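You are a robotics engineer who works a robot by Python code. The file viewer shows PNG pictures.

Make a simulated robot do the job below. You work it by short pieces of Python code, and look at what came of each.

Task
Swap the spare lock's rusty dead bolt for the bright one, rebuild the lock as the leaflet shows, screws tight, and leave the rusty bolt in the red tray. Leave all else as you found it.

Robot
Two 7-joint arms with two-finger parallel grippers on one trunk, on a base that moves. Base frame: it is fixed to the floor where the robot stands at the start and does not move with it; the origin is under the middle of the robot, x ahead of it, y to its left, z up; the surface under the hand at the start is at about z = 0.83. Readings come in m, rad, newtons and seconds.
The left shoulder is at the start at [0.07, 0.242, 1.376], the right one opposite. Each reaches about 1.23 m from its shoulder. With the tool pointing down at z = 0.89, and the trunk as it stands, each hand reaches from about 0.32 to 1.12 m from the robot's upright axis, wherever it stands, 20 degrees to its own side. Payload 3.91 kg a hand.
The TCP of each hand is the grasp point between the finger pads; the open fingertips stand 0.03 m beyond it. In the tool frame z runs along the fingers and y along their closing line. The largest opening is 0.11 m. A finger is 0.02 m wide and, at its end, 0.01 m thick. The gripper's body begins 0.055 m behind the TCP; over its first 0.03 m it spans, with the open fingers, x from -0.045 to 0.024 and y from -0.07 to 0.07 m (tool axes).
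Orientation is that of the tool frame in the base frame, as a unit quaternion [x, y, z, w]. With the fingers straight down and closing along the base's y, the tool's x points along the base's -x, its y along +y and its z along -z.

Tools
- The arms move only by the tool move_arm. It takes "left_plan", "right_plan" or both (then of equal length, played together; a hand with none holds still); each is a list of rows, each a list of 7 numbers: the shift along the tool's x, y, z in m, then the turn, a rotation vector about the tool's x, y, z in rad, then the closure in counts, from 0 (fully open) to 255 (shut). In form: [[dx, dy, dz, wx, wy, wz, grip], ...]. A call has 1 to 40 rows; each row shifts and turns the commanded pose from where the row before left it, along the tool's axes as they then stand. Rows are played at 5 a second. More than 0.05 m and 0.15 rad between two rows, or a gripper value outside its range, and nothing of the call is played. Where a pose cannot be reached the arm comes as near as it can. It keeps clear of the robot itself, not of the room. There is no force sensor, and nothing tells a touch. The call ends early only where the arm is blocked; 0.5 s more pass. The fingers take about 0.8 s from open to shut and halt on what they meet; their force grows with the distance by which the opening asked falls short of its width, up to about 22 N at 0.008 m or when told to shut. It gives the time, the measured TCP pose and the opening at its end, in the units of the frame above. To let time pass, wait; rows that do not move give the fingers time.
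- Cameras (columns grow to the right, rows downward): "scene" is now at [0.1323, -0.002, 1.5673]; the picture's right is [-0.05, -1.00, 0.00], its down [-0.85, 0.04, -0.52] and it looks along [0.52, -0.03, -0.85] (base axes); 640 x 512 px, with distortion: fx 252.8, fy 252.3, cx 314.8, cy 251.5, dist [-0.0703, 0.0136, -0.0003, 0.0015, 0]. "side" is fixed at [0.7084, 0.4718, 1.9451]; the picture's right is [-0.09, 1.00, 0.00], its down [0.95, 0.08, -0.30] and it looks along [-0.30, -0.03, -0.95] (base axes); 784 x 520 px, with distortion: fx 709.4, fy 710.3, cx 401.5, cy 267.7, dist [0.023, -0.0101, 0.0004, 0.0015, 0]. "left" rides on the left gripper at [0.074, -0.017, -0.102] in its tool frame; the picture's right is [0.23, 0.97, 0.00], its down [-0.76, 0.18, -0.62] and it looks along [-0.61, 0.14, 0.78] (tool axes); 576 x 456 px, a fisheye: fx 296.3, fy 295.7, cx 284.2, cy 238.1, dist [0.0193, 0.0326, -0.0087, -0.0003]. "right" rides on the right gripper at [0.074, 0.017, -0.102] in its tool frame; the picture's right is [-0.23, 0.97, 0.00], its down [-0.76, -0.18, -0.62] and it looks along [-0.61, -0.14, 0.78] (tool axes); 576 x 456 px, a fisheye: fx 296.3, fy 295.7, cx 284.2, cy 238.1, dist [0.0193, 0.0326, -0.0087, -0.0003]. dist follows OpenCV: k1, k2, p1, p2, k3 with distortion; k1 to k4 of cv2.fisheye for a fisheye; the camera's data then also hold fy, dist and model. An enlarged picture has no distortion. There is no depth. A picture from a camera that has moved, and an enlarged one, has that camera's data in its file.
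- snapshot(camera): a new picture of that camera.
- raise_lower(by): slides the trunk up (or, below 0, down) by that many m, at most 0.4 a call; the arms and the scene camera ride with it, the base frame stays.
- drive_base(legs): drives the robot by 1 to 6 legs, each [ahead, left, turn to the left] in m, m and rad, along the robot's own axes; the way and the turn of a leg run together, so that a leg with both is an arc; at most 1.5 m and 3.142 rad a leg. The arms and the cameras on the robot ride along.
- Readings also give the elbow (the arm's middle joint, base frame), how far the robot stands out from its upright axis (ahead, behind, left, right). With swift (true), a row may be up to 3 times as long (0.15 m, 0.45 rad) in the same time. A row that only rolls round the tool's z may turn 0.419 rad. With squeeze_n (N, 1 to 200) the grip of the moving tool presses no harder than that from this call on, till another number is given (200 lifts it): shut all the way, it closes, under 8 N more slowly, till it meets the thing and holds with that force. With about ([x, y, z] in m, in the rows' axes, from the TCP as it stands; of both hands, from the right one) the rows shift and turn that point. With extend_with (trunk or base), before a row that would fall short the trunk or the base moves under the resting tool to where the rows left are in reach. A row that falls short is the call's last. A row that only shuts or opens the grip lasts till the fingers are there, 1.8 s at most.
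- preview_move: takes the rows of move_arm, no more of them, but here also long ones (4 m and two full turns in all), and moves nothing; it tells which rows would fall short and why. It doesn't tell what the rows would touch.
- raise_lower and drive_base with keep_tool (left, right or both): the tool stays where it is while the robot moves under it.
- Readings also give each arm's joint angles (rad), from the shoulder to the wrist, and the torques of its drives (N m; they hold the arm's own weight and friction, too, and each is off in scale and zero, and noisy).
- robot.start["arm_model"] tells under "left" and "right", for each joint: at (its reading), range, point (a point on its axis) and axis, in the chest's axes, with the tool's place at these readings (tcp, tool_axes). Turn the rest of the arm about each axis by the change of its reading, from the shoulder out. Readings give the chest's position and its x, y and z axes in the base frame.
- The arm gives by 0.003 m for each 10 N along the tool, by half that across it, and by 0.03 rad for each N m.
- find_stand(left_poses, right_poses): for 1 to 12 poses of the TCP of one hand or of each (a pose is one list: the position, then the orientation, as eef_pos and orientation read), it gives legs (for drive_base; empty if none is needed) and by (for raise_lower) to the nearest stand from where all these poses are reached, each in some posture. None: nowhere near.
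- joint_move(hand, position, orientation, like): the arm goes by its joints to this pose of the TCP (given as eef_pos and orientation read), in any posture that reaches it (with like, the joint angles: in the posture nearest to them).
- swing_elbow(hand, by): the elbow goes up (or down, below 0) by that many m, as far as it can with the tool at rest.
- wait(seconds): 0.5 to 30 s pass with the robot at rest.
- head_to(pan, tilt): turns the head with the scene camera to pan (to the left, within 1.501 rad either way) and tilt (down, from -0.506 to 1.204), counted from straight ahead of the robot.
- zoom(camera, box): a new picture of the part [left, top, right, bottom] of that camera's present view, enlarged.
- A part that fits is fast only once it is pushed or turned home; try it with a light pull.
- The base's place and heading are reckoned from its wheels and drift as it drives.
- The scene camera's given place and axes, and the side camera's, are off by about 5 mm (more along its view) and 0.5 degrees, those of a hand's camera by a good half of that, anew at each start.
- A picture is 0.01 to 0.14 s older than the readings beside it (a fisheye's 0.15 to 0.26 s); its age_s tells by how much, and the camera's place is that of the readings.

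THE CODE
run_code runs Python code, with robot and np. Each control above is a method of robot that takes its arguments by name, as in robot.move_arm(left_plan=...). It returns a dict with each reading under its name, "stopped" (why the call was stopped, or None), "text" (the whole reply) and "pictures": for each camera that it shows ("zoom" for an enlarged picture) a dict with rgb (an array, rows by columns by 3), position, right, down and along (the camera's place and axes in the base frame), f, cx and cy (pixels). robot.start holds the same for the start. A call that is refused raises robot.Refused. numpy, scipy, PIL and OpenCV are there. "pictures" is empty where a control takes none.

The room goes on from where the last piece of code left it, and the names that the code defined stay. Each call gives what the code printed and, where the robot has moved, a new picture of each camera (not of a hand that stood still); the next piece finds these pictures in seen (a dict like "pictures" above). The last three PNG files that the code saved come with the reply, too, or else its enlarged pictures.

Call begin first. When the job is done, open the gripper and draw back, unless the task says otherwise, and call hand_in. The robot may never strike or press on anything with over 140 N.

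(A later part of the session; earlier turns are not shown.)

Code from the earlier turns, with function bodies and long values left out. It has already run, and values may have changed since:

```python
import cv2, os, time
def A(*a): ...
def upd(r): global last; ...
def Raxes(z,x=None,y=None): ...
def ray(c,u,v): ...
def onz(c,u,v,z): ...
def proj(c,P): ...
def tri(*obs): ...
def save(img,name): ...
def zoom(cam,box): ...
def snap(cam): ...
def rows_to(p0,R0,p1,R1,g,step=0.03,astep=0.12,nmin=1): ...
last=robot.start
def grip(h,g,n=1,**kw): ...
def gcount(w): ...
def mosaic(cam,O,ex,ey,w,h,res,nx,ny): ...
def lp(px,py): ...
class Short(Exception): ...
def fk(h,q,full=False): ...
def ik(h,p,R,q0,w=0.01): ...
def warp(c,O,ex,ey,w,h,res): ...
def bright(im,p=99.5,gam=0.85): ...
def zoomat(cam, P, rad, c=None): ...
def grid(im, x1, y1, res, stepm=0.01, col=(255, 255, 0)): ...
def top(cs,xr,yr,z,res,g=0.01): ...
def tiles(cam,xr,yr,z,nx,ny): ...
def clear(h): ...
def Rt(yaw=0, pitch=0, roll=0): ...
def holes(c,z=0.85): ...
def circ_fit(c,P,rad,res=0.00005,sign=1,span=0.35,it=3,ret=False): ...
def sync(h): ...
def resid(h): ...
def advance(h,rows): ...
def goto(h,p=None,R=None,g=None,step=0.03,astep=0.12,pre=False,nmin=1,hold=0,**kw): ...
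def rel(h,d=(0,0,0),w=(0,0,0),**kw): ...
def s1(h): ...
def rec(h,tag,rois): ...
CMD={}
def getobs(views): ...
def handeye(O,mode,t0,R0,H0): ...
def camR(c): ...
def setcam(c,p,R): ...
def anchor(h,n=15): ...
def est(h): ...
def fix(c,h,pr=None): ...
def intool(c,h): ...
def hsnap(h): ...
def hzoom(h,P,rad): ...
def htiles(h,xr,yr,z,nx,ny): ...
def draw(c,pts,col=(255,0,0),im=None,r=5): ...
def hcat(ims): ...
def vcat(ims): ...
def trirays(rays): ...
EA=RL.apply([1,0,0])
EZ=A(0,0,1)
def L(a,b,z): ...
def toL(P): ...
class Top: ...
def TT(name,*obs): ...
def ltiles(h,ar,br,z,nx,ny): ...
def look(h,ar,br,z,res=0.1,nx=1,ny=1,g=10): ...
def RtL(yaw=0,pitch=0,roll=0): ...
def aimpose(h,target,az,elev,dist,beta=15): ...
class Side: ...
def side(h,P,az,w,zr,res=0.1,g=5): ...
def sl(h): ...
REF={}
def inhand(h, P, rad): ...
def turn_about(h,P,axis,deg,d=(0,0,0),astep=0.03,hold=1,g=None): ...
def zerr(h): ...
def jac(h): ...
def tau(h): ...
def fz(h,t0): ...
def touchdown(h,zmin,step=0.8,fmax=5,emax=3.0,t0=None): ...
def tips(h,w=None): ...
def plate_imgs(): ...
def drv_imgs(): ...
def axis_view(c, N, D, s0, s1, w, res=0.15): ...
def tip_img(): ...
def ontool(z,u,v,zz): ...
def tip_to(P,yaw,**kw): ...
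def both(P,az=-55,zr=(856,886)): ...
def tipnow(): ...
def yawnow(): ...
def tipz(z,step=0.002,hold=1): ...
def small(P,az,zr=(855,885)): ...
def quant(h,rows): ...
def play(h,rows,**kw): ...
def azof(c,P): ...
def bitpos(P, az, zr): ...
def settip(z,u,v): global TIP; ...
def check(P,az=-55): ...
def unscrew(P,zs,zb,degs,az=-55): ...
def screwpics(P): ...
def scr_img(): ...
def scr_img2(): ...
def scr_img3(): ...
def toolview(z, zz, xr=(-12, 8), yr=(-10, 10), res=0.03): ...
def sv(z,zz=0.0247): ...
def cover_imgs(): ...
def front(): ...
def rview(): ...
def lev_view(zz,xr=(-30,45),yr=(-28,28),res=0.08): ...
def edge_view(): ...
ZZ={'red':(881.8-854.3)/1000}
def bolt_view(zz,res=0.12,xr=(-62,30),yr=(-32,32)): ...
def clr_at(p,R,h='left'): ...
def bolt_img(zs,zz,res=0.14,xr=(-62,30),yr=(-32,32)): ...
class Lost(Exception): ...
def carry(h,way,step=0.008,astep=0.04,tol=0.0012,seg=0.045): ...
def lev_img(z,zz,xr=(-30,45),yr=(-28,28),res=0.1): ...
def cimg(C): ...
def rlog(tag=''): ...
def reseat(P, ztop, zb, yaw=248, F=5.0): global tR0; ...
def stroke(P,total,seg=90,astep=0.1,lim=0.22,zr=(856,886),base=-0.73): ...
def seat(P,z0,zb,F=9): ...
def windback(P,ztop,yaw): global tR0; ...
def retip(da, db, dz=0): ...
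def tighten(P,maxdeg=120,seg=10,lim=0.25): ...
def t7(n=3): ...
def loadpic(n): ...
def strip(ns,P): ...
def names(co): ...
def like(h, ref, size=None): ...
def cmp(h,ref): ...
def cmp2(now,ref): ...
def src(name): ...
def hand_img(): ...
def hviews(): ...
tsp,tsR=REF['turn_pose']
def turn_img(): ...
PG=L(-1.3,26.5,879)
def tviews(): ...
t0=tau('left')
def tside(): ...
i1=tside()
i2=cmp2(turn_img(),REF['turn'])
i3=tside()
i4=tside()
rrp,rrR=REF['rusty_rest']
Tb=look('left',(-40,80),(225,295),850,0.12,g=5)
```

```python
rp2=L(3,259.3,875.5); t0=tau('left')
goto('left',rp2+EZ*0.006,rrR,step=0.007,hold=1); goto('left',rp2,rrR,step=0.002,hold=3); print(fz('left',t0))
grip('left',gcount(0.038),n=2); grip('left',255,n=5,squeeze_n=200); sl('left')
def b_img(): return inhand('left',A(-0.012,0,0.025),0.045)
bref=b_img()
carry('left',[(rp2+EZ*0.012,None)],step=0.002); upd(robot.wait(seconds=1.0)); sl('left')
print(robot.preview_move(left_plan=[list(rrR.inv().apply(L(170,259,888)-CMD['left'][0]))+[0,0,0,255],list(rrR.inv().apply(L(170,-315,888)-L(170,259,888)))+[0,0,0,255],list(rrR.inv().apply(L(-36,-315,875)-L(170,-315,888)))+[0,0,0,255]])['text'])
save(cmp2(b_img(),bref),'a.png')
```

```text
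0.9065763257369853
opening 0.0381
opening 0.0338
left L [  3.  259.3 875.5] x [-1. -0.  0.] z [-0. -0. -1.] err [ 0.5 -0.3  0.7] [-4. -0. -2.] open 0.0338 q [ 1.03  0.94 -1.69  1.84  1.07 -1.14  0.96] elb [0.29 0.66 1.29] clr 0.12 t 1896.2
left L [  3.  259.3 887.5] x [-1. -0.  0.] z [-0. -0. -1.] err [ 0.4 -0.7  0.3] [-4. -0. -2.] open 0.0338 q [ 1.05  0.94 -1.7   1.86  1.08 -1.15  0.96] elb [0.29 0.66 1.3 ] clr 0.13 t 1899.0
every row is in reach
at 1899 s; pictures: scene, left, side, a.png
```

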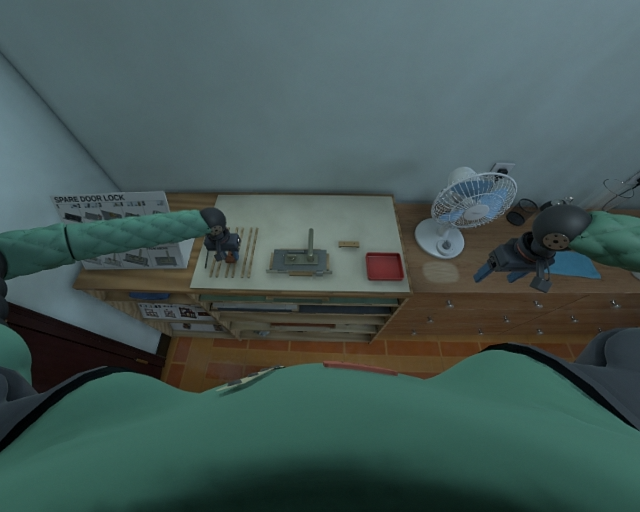

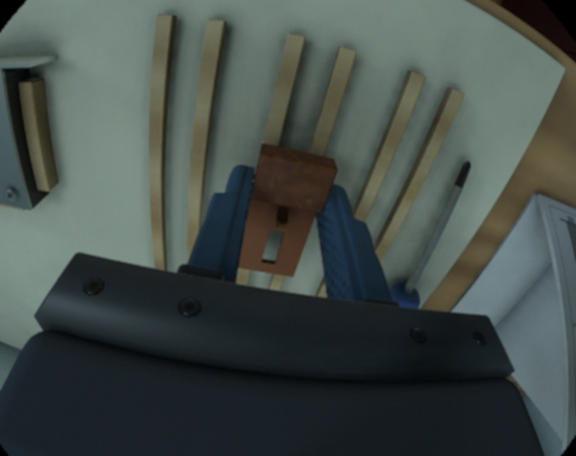

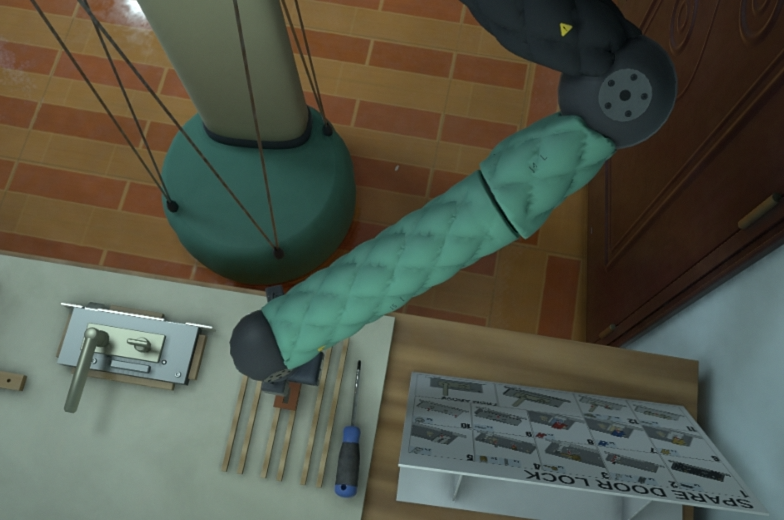

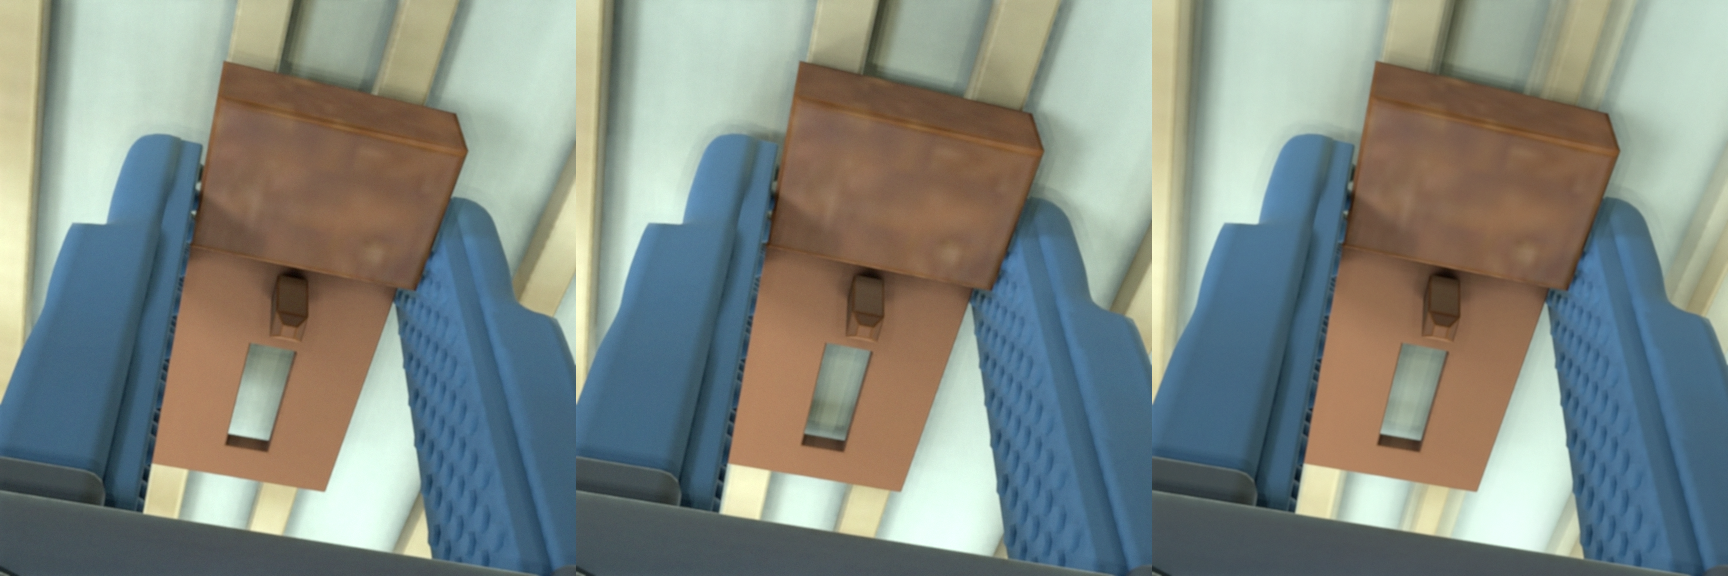

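```python
carry('left',[(L(150,230,887),None),(L(172,150,884),None),(L(172,0,884),None)],step=0.007); sl('left')
i1=cmp2(b_img(),bref)
carry('left',[(L(172,-110,884),None),(L(140,-170,900),None),(L(65,-280,908),None),(L(-36,-312,908),None)],step=0.007); goto('left',None,None,hold=2); sl('left')
Tb=look('left',(-100,60),(-400,-230),864,0.25,g=10)
save(vcat([i1,cmp2(b_img(),bref),Tb.im]),'a.png')
```

```text
left L [172.  -0. 884.] x [-1. -0.  0.] z [-0. -0. -1.] err [ 0.4 -0.1  1.5] [-4. -0. -2.] open 0.0338 q [ 1.1   0.41 -1.64  1.43  1.16 -1.26  1.02] elb [0.44 0.42 1.24] clr 0.18 t 1915.1
left L [ -36. -312.  908.] x [-1. -0.  0.] z [-0. -0. -1.] err [ 1.4  0.2 -0.1] [-4. -0. -2.] open 0.0338 q [ 1.03  0.02 -1.72  1.56  1.02 -1.42  1.54] elb [0.45 0.22 1.2 ] clr 0.28 t 1933.9
at 1934 s; pictures: scene, left, side, a.png
```

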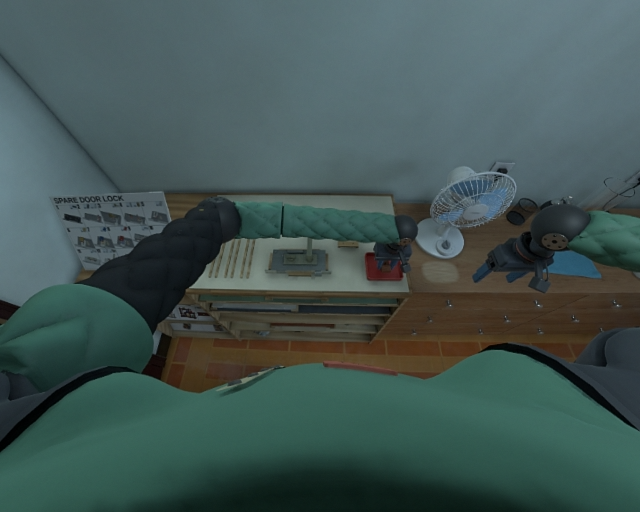

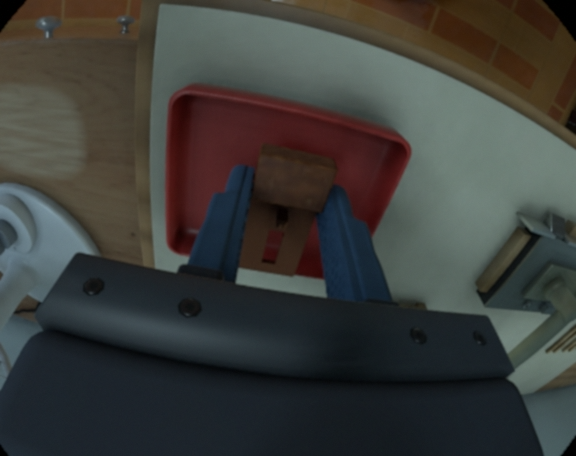

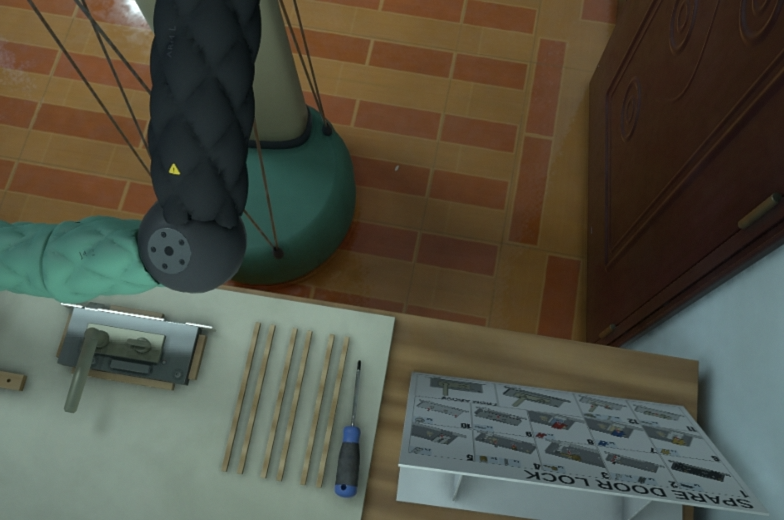

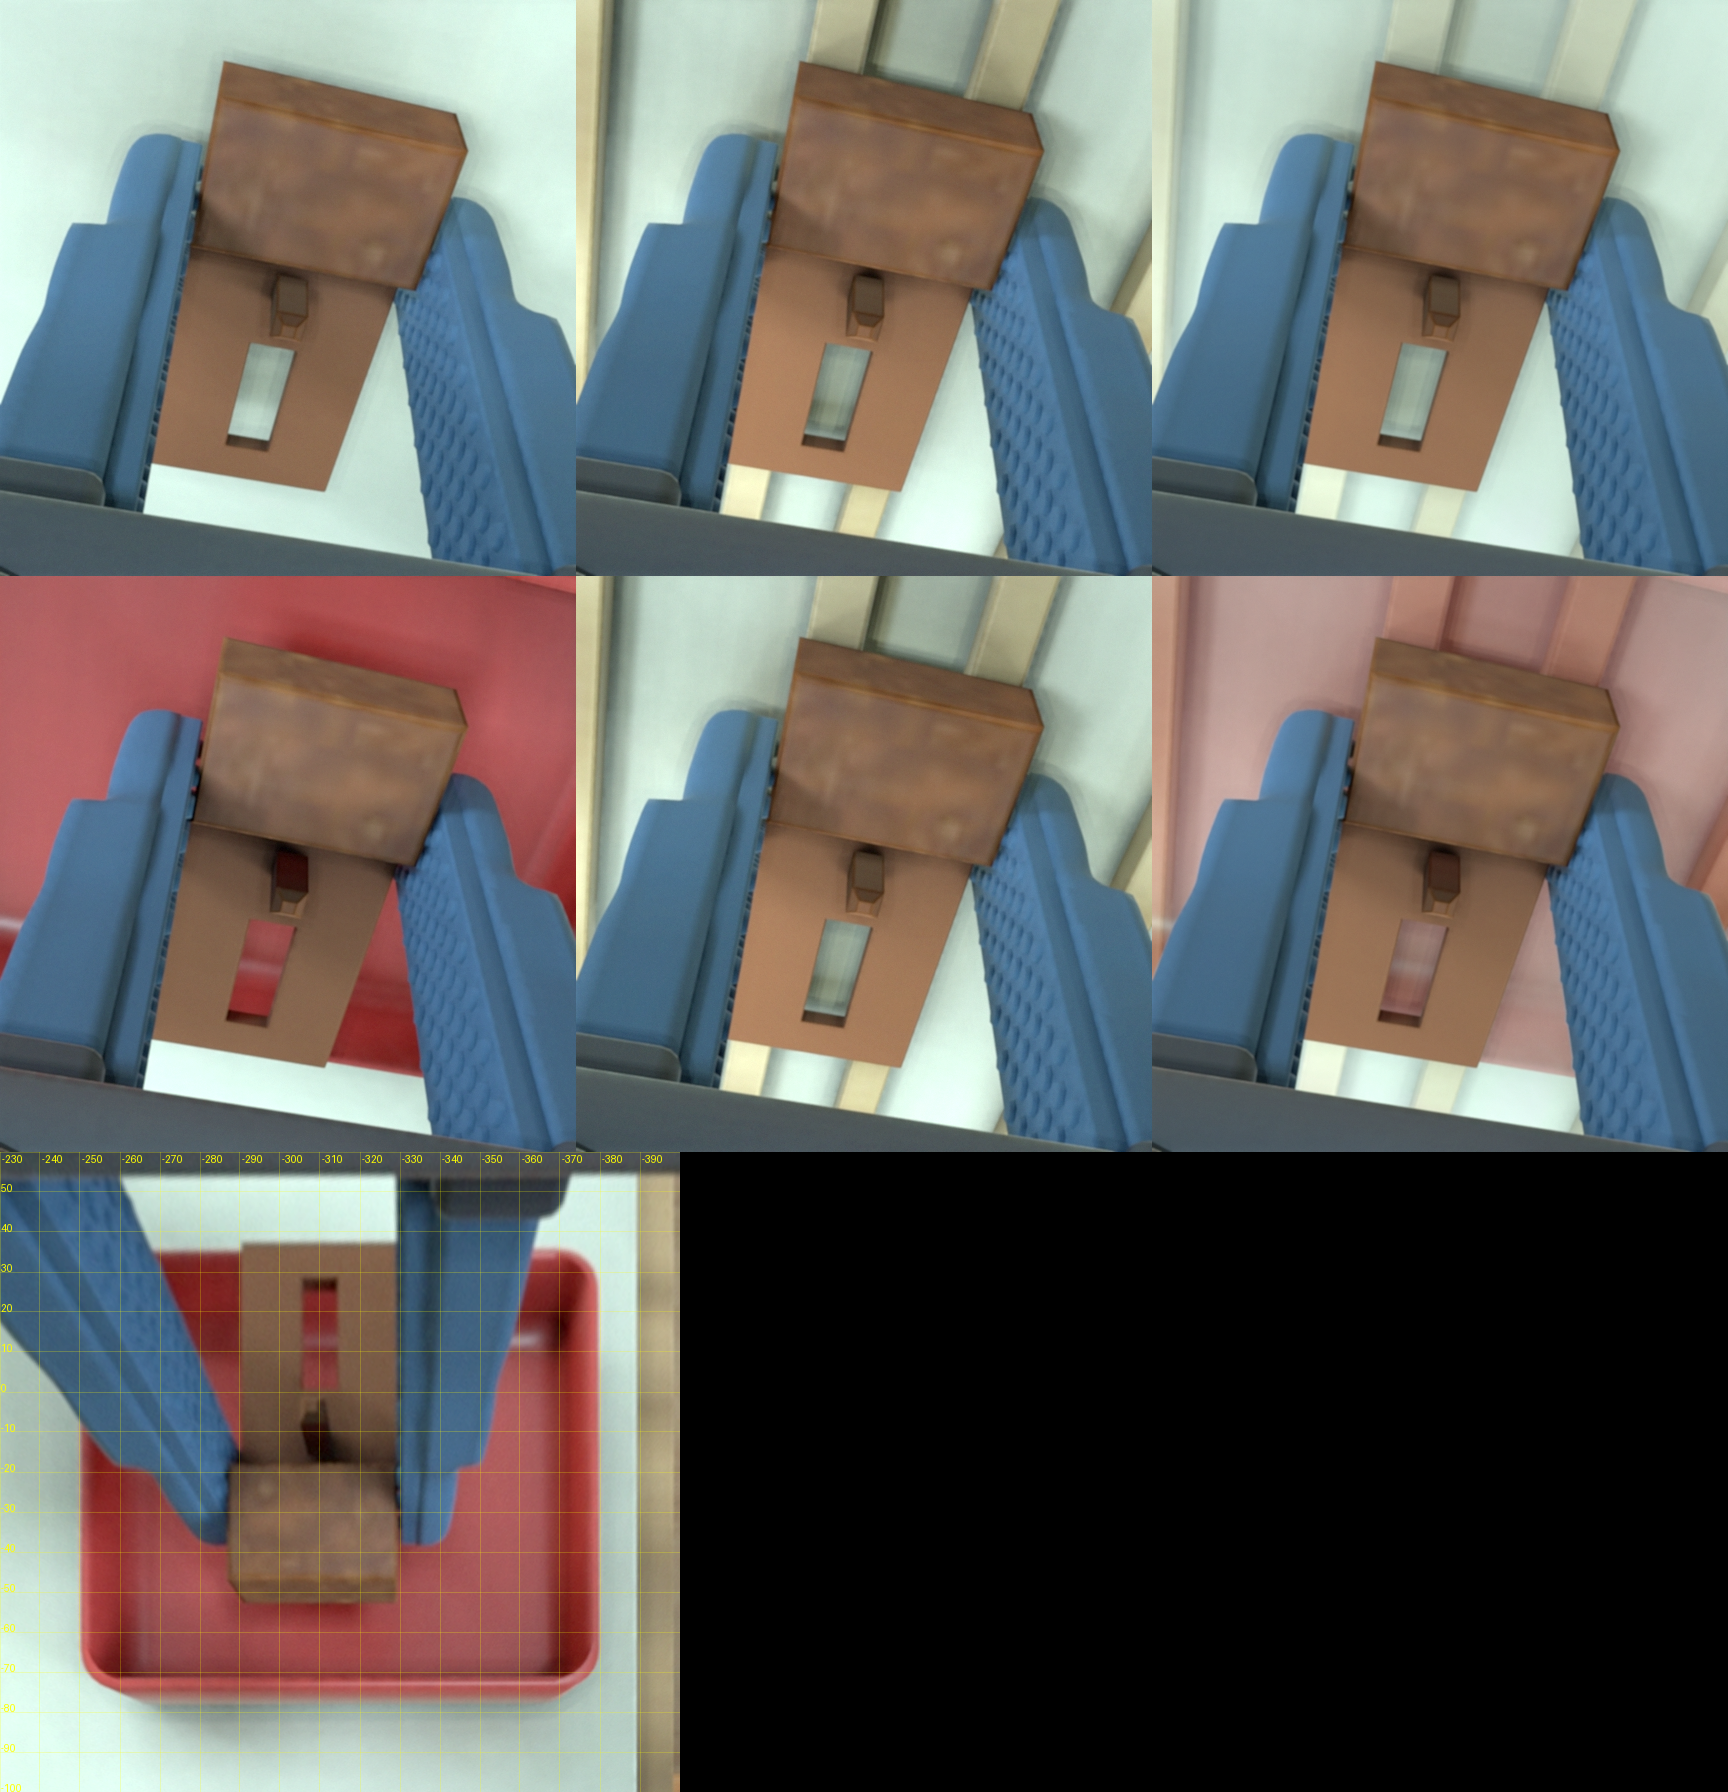

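```python
carry('left',[(L(-35.5,-314.5,882),None)],step=0.004); goto('left',None,None,hold=2); t0=tau('left')
for z_ in [879,877,875.5,874.5,873.5,872.7,871.9,871.1,870.3]:
    goto('left',L(-35.5,-314.5,z_),rrR,step=0.001,hold=2); f_=fz('left',t0); e_=zerr('left'); print(z_,round(f_,1),round(e_,1),last['left_opening'])
    if 0.5*(f_+3.3*e_)>3.5 and f_>2: break
i1=cmp2(b_img(),bref)
save(i1,'a.png')
```

```text
879 -1.7 0.3 0.0338
877 -0.8 0.0 0.0338
875.5 -0.5 -0.8 0.0338
874.5 0.1 -0.8 0.0338
873.5 -1.3 -0.6 0.0338
872.7 0.3 -0.3 0.0338
871.9 1.6 0.5 0.0338
871.1 4.8 1.3 0.0338
at 1944 s; pictures: scene, left, side, a.png
```

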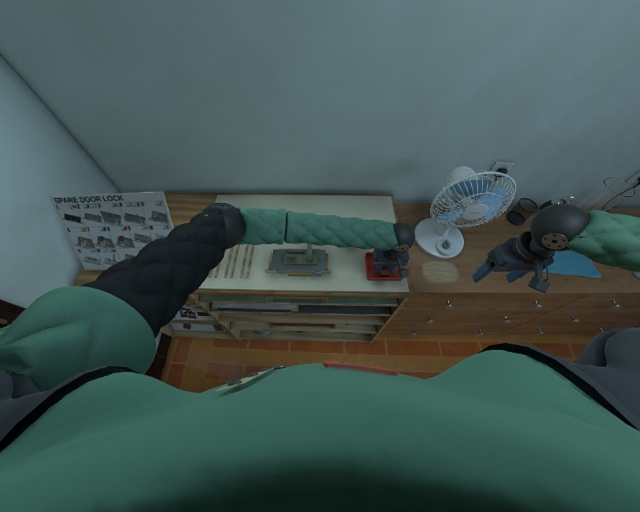

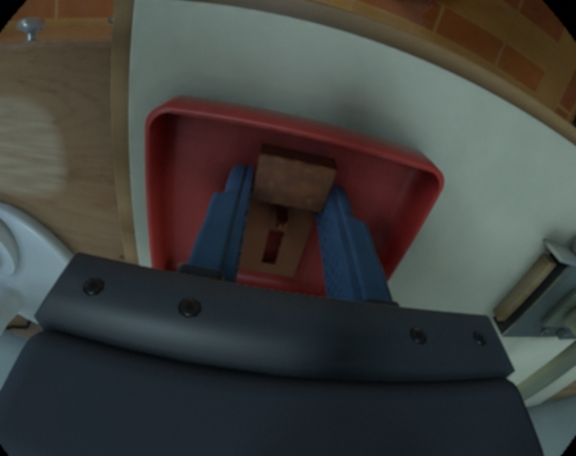

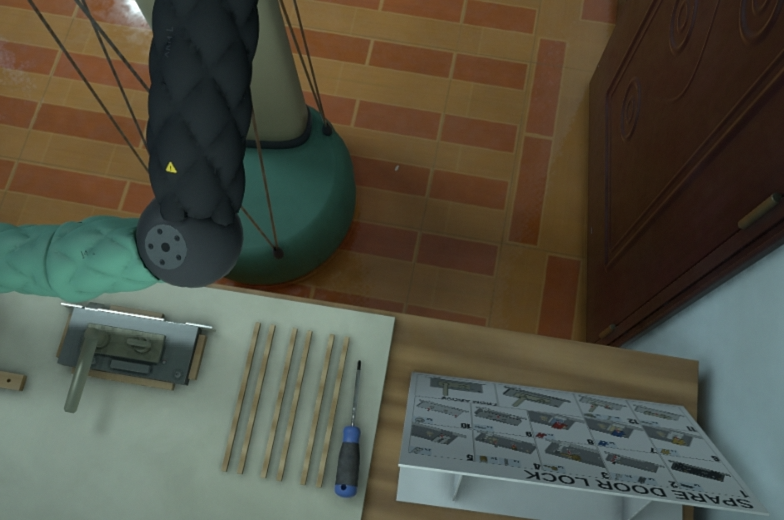

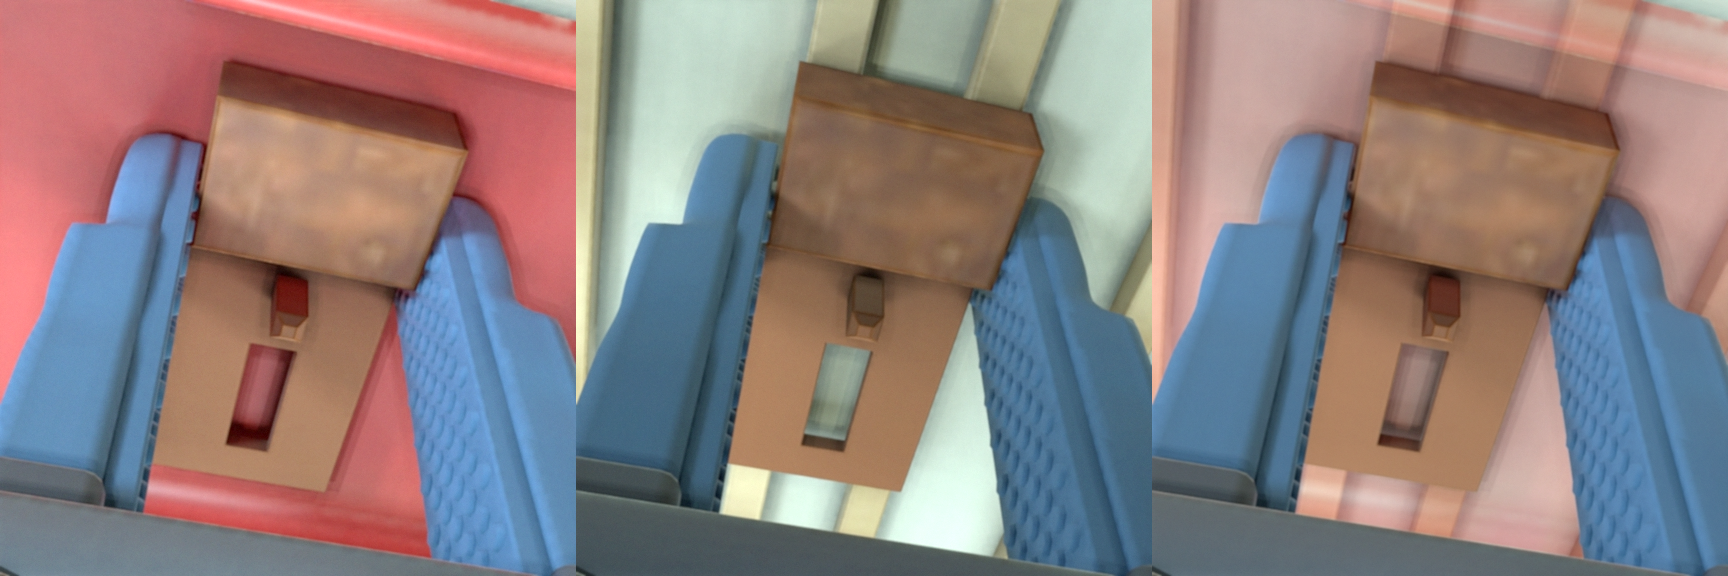

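```python
goto('left',L(-35.5,-314.5,872.2),rrR,step=0.001,hold=2)
grip('left',gcount(0.039),n=3); grip('left',gcount(0.052),n=2)
goto('left',L(-35.5,-314.5,960),rrR,step=0.008,hold=2); sl('left')
Tb=look('left',(-100,60),(-400,-230),850,0.25,g=10)
goto('left',L(0,-150,1010),rrR,g=0,step=0.015)
goto('left',L(40,10,1010),rrR,step=0.015,hold=3); sl('left')
Tl=look('left',(-80,130),(-130,130),862,0.2,g=20)
save(hcat([Tl.im,Tb.im]),'a.png')
```

```text
opening 0.0387
opening 0.0518
left L [ -35.5 -314.5  960. ] x [-1. -0.  0.] z [-0. -0. -1.] err [1.1 0.4 0.3] [ 3. -8. -2.] open 0.0518 q [ 1.08  0.03 -1.69  1.63  1.06 -1.48  1.57] elb [0.46 0.22 1.22] clr 0.28 t 1949.3
left L [  40.   10. 1010.] x [-1. -0.  0.] z [-0. -0. -1.] err [-0.8 -0.1 -0.1] [ 5. -4. -2.] open 0.1098 q [ 1.17  0.59 -1.63  1.91  1.15 -1.42  1.28] elb [0.42 0.51 1.29] clr 0.22 t 1955.2
at 1955 s; pictures: scene, left, side, a.png
```

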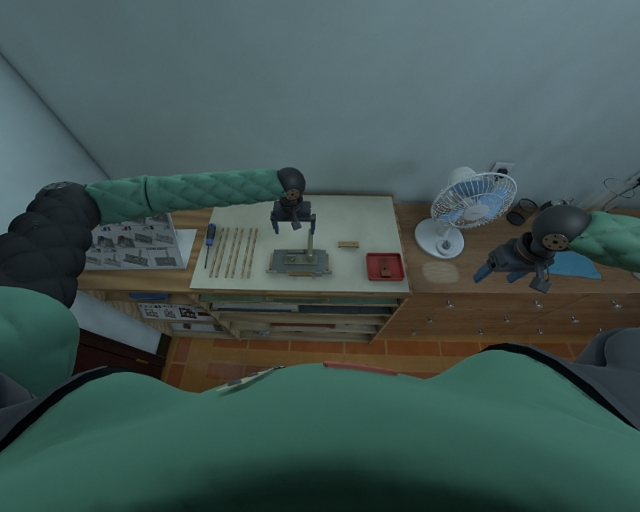

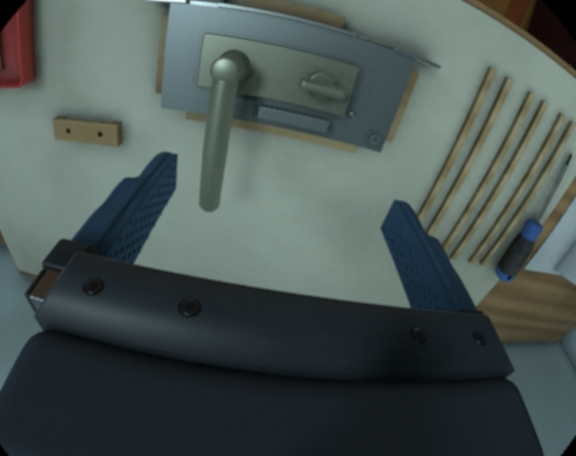

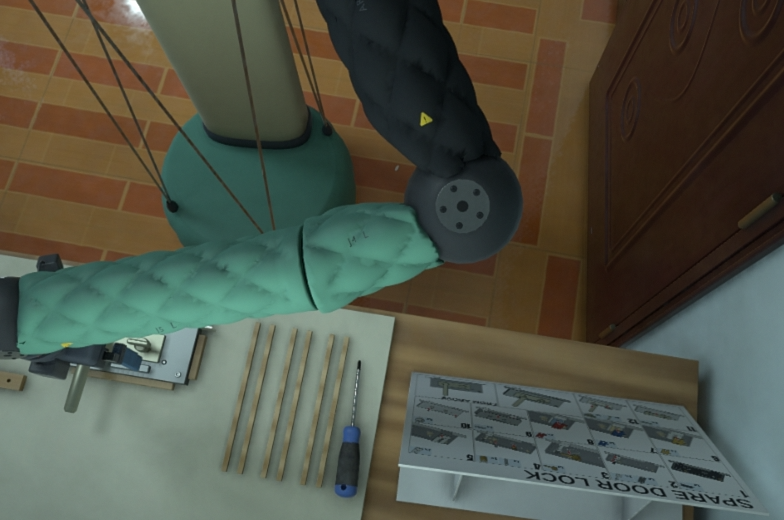

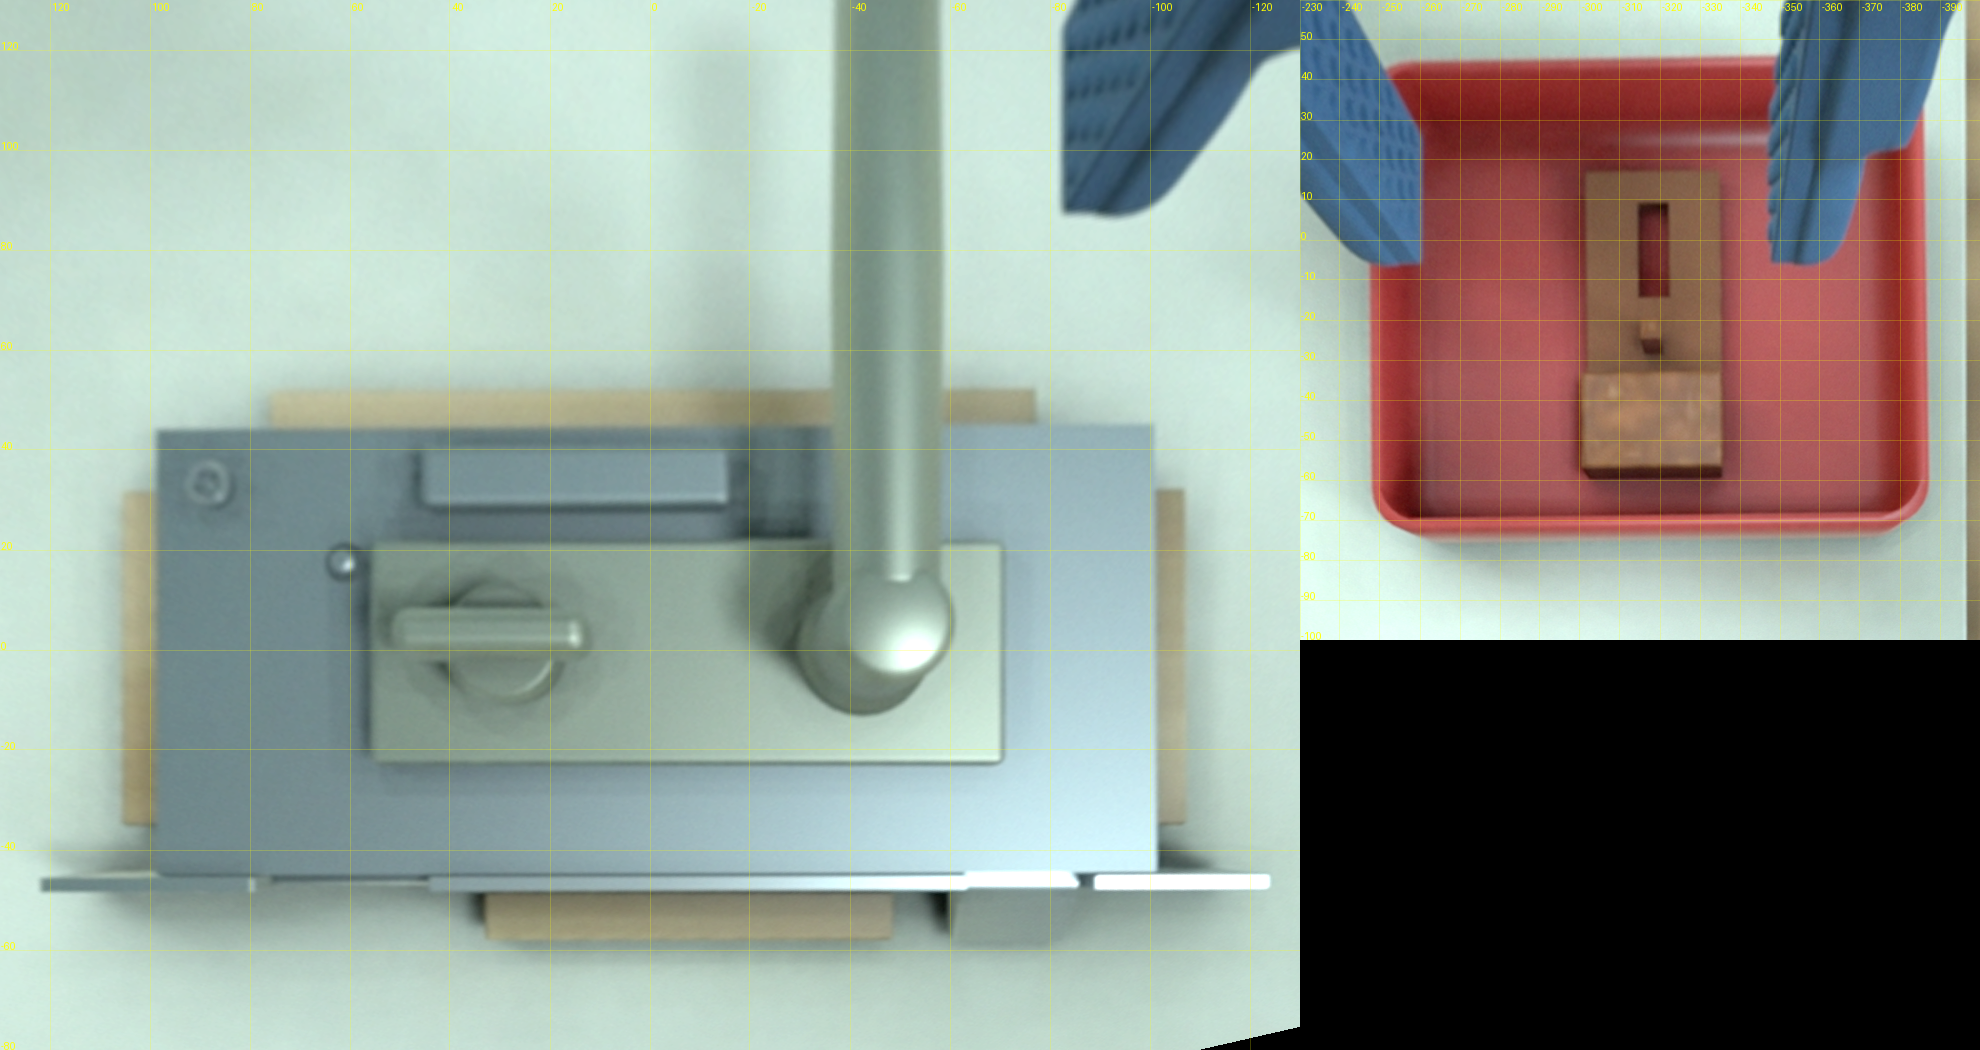

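```python
goto('left',L(-40,150,1090),rrR,step=0.018)
goto('left',L(-190,330,1130),rrR,step=0.018,hold=2); sl('left')
grip('right',0,n=3); sl('right')
s_now=robot.snapshot(camera='side')['pictures']['side']['rgb']; s_0=robot.start['pictures']['side']['rgb']
c_now=robot.snapshot(camera='scene')['pictures']['scene']['rgb']; c_0=robot.start['pictures']['scene']['rgb']
save(vcat([hcat([s_0,s_now]),hcat([c_0,c_now])]),'a.png')
lz=robot.zoom(camera='scene',box=[45,180,195,300])['pictures']['zoom']['rgb']
c4=zoomat('scene',L(0,0,862),0.13)
save(hcat([cv2.resize(bright(lz),None,fx=1.8,fy=1.8),bright(c4['rgb'])]),'b.png')
```

```text
left L [-190.  330. 1130.] x [-1. -0.  0.] z [-0. -0. -1.] err [-0.2  0.9 -1. ] [ 5. -6. -2.] open 0.1098 q [ 1.22  1.46 -1.61  2.46  1.22 -1.36  0.97] elb [0.08 0.78 1.44] clr 0.33 t 1961.2
opening 0.1099
right L [-190. -520. 1130.] x [-1. -0. -0.] z [ 0. -0. -1.] err [ 0.2 -0.7 -1. ] [ 2. -4.  8.] open 0.1099 q [ 1.1   1.75 -1.57  2.48  1.24 -1.22  0.86] elb [-0.07 -0.78  1.5 ] clr 0.24 t 1962.6
at 1963 s; pictures: scene, right, left, side, a.png, b.png
```

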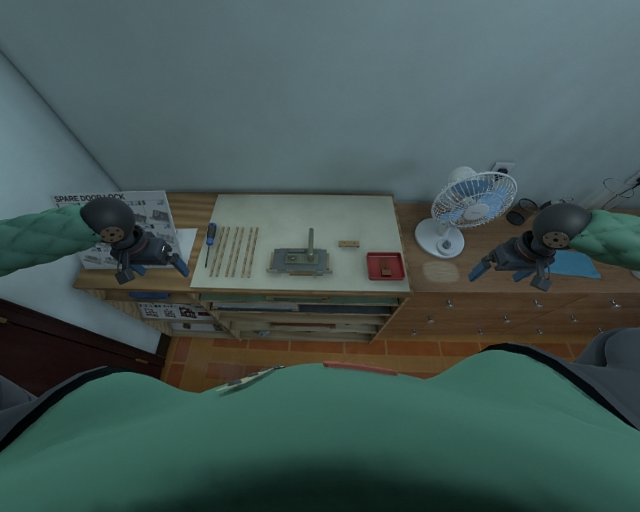

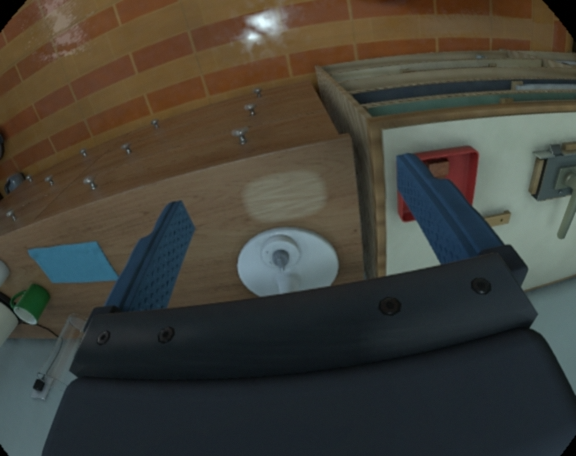

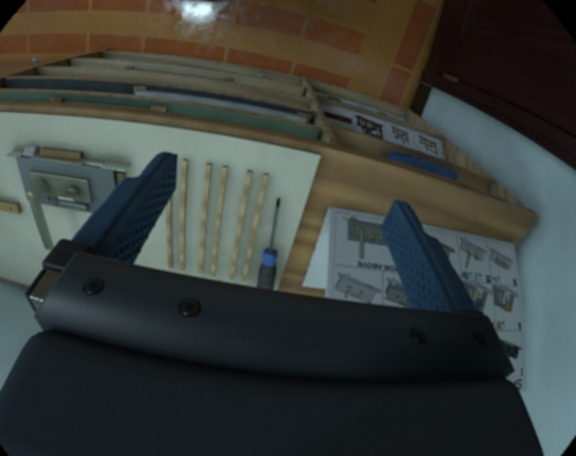

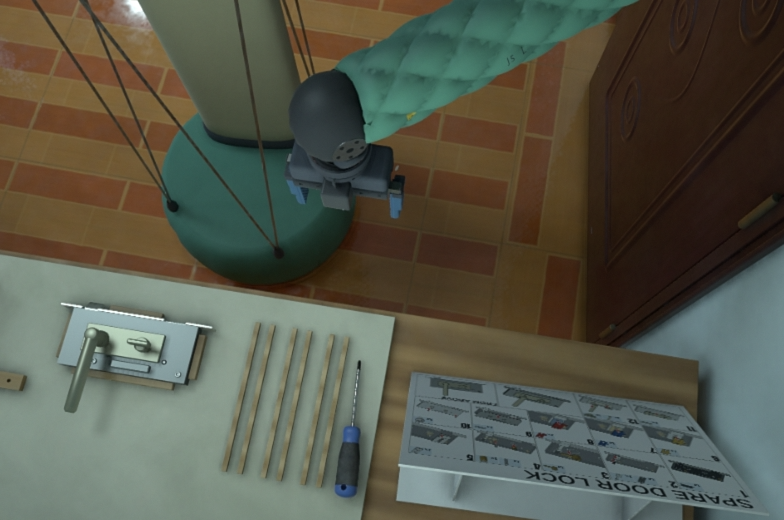

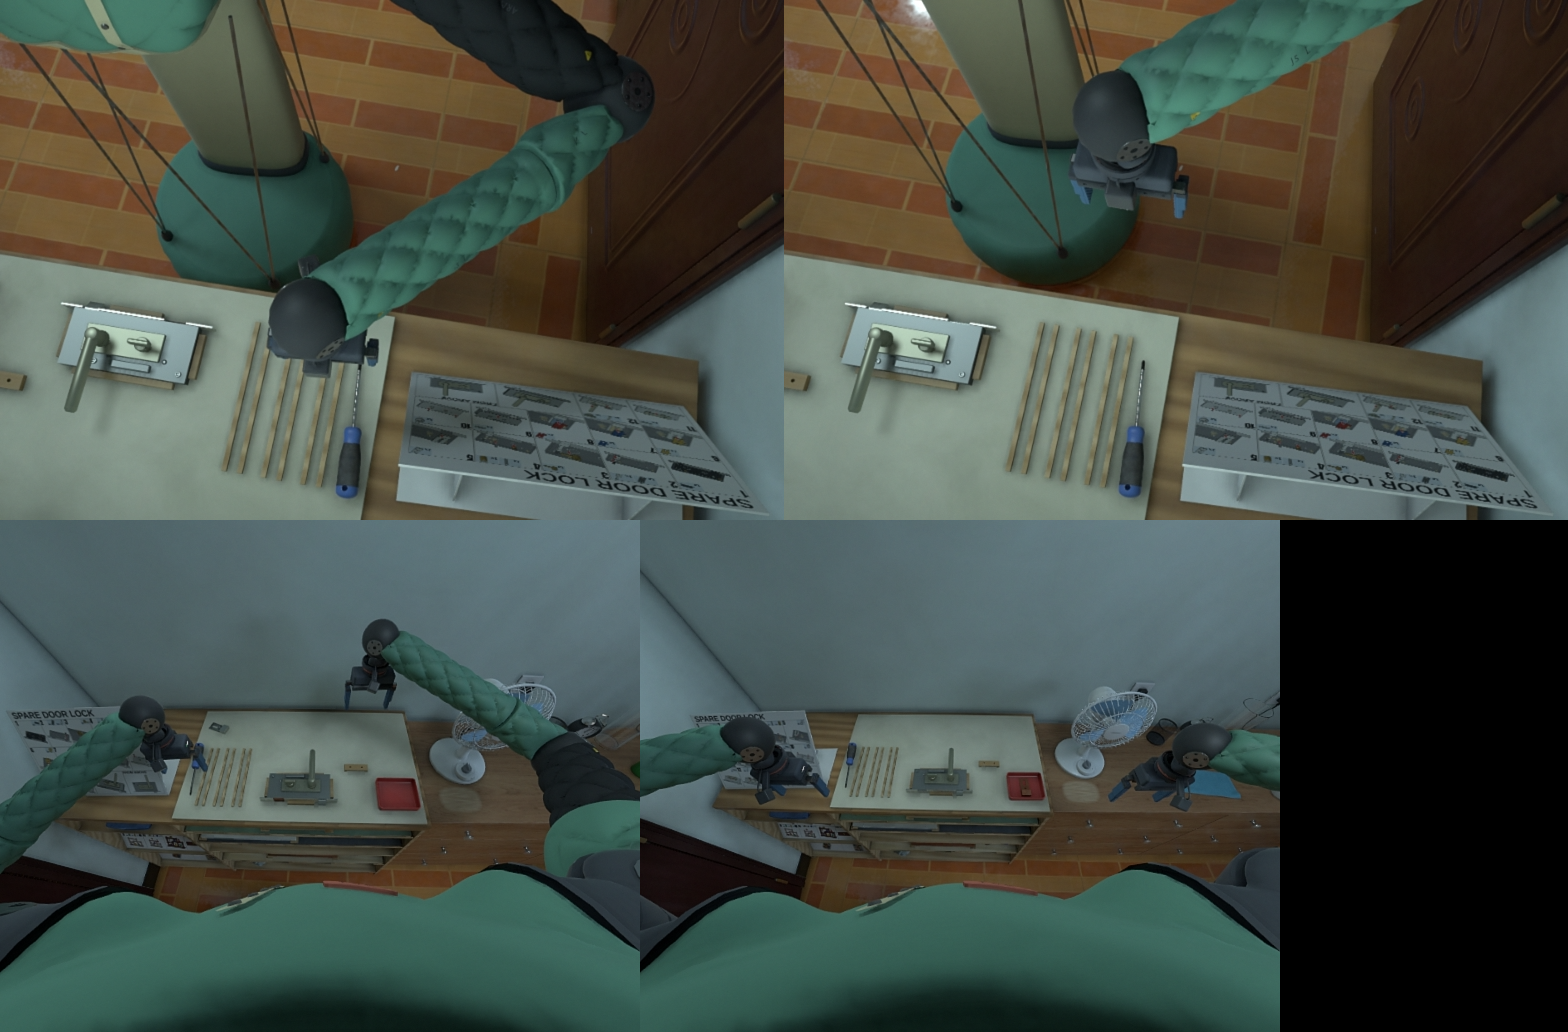

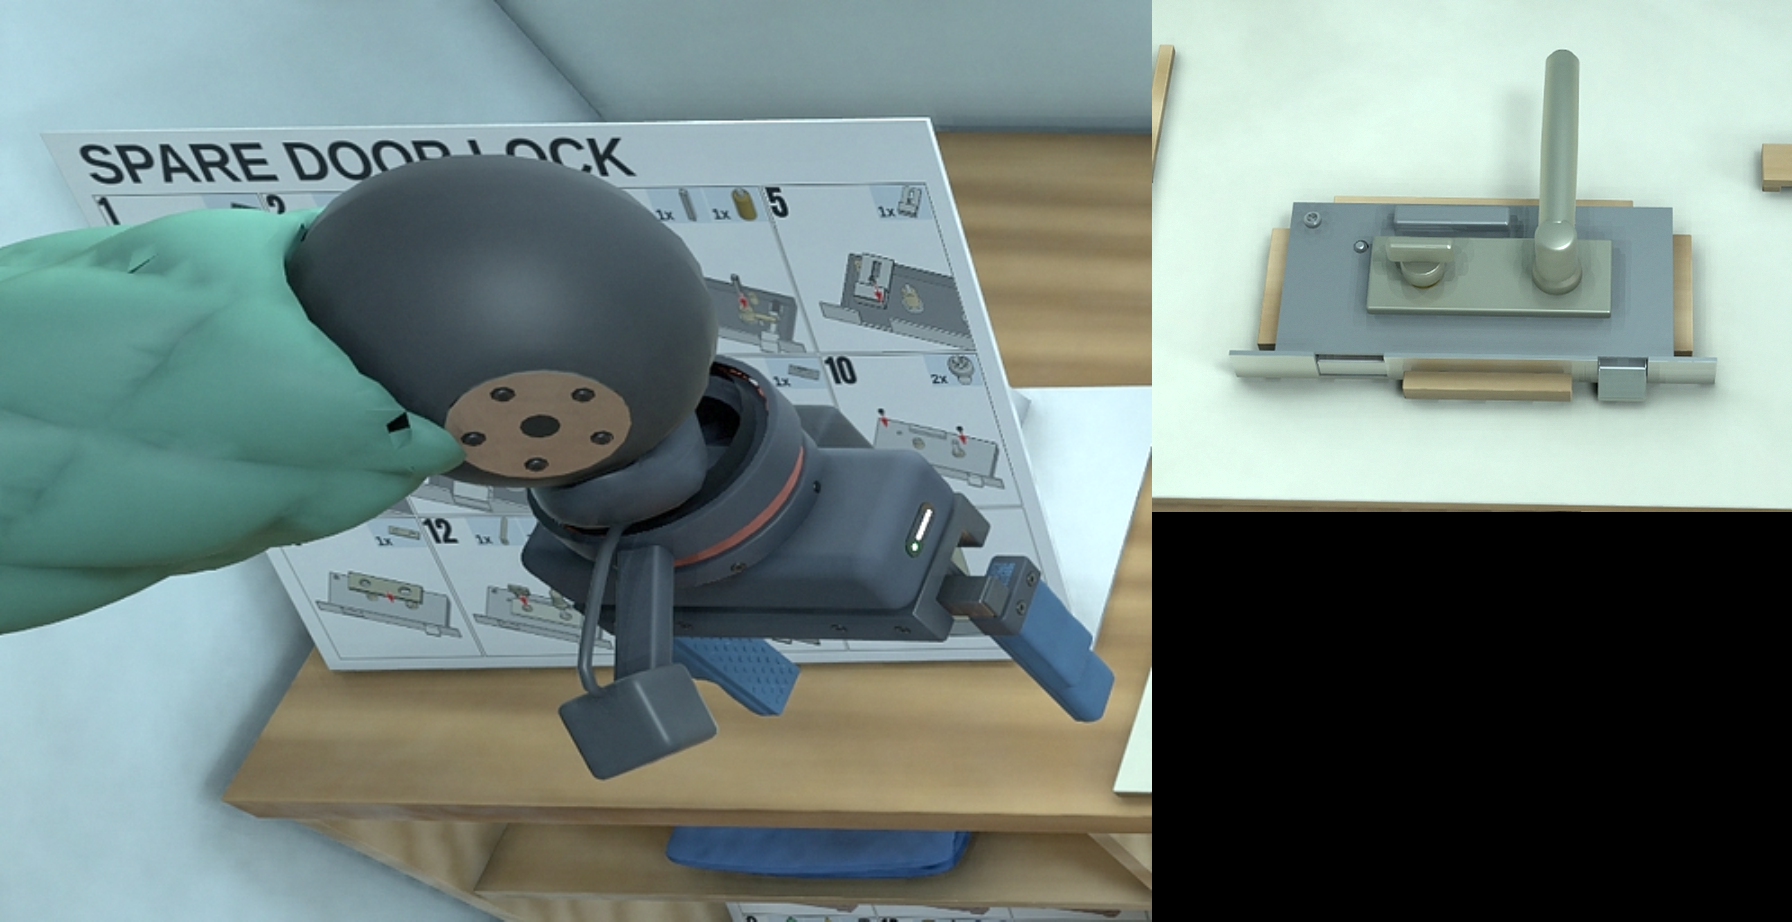

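```python
goto('left',L(-230,230,1130),rrR,step=0.018,hold=2); sl('left')
lz=robot.zoom(camera='scene',box=[75,232,190,280])['pictures']['zoom']['rgb']
sz=robot.zoom(camera='side',box=[400,360,720,470])['pictures']['zoom']['rgb']
c4=zoomat('scene',L(-45,60,852),0.04)
save(vcat([hcat([cv2.resize(bright(lz),None,fx=1.8,fy=1.8),bright(c4['rgb'])]),cv2.resize(bright(sz[::-1,::-1].copy()),None,fx=1.8,fy=1.8)]),'a.png')
```

```text
NOTE ['left hand out of reach, approached as far as the arm can: row 3 (row 3: joint 4 at its end (1 is at the shoulder); short by 0.009 m and 0.0 rad)']
left [0.3427 0.3308 1.1279] x [-0.997  0.08   0.004] z [-0.004 -0.004 -1.   ] open 0.1098 q [ 1.21  1.39 -1.64  2.52  1.19 -1.38  1.09] elb [0.11 0.77 1.43]
right [ 0.295  -0.4756  1.1292] x [-0.997  0.072 -0.004] z [ 0.004  0.002 -1.   ] open 0.1099 q [ 1.1   1.75 -1.58  2.48  1.23 -1.21  0.86] elb [-0.06 -0.78  1.5 ]
t 1963.6 stopped None base [-0.0842, -0.0022, -0.001] chest [-0.0739, -0.0018, 1.4762]
Traceback (most recent call last):
  File "code244", line 1, in <module>
    goto('left',L(-230,230,1130),rrR,step=0.018,hold=2); sl('left')
    ~~~~^^^^^^^^^^^^^^^^^^^^^^^^^^^^^^^^^^^^^^^^^^^^^^^
Short: None['left hand out of reach, approached as far as the arm can: row 3 (row 3: joint 4 at its end (1 is at the shoulder); short by 0.009 m and 0.0 rad)']
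at 1964 s; pictures: scene, left, side
```

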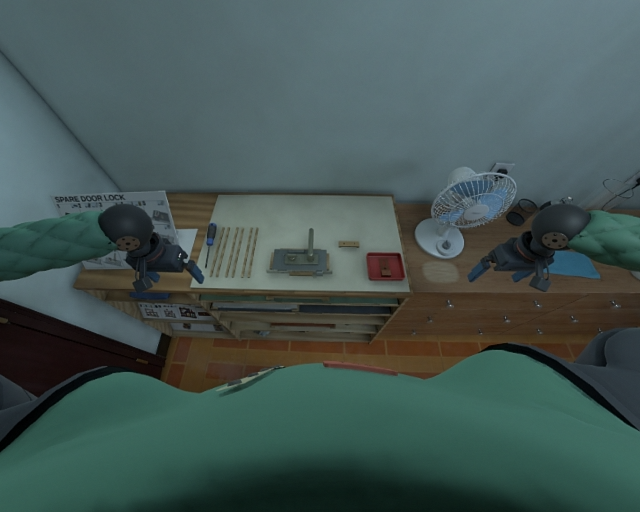

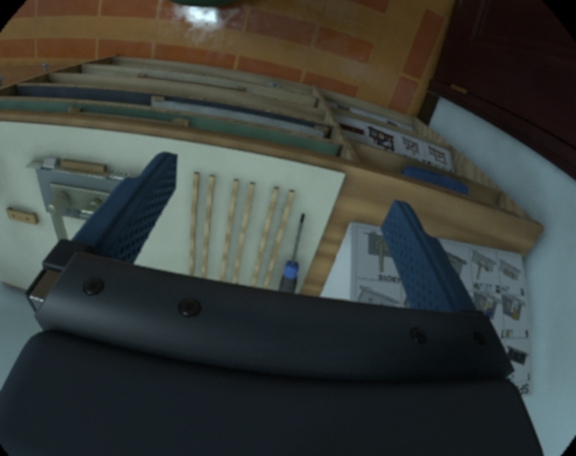

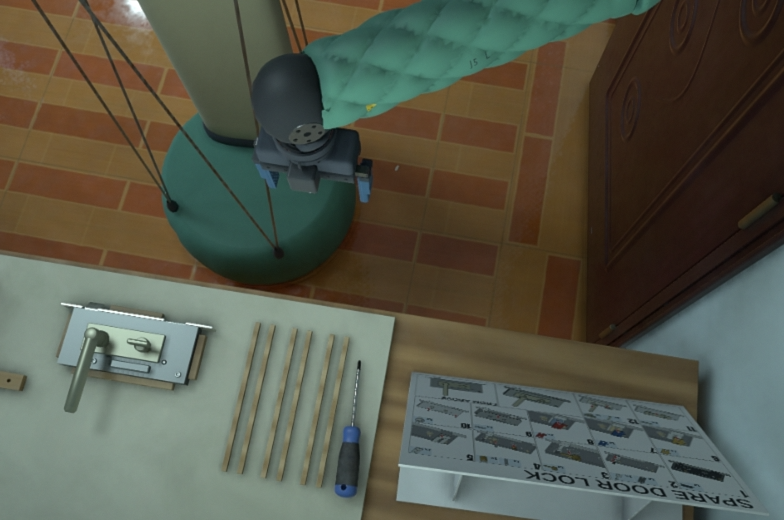

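```python
sync('left'); goto('left',L(-110,230,1130),rrR,step=0.018,hold=2); sl('left')
lz=robot.zoom(camera='scene',box=[75,232,190,280])['pictures']['zoom']['rgb']
sz=robot.zoom(camera='side',box=[400,360,720,470])['pictures']['zoom']['rgb']
c4=zoomat('scene',L(-45,60,852),0.04)
save(vcat([hcat([cv2.resize(bright(lz),None,fx=1.8,fy=1.8),bright(c4['rgb'])]),cv2.resize(bright(sz[::-1,::-1].copy()),None,fx=1.8,fy=1.8)]),'a.png')
```

```text
left L [-110.  230. 1130.] x [-1. -0. -0.] z [ 0. -0. -1.] err [0.4 0.3 1.6] [-2. -4.  2.] open 0.1098 q [ 1.27  1.16 -1.6   2.37  1.26 -1.44  1.15] elb [0.23 0.72 1.4 ] clr 0.32 t 1965.6
at 1966 s; pictures: scene, left, side, a.png
```

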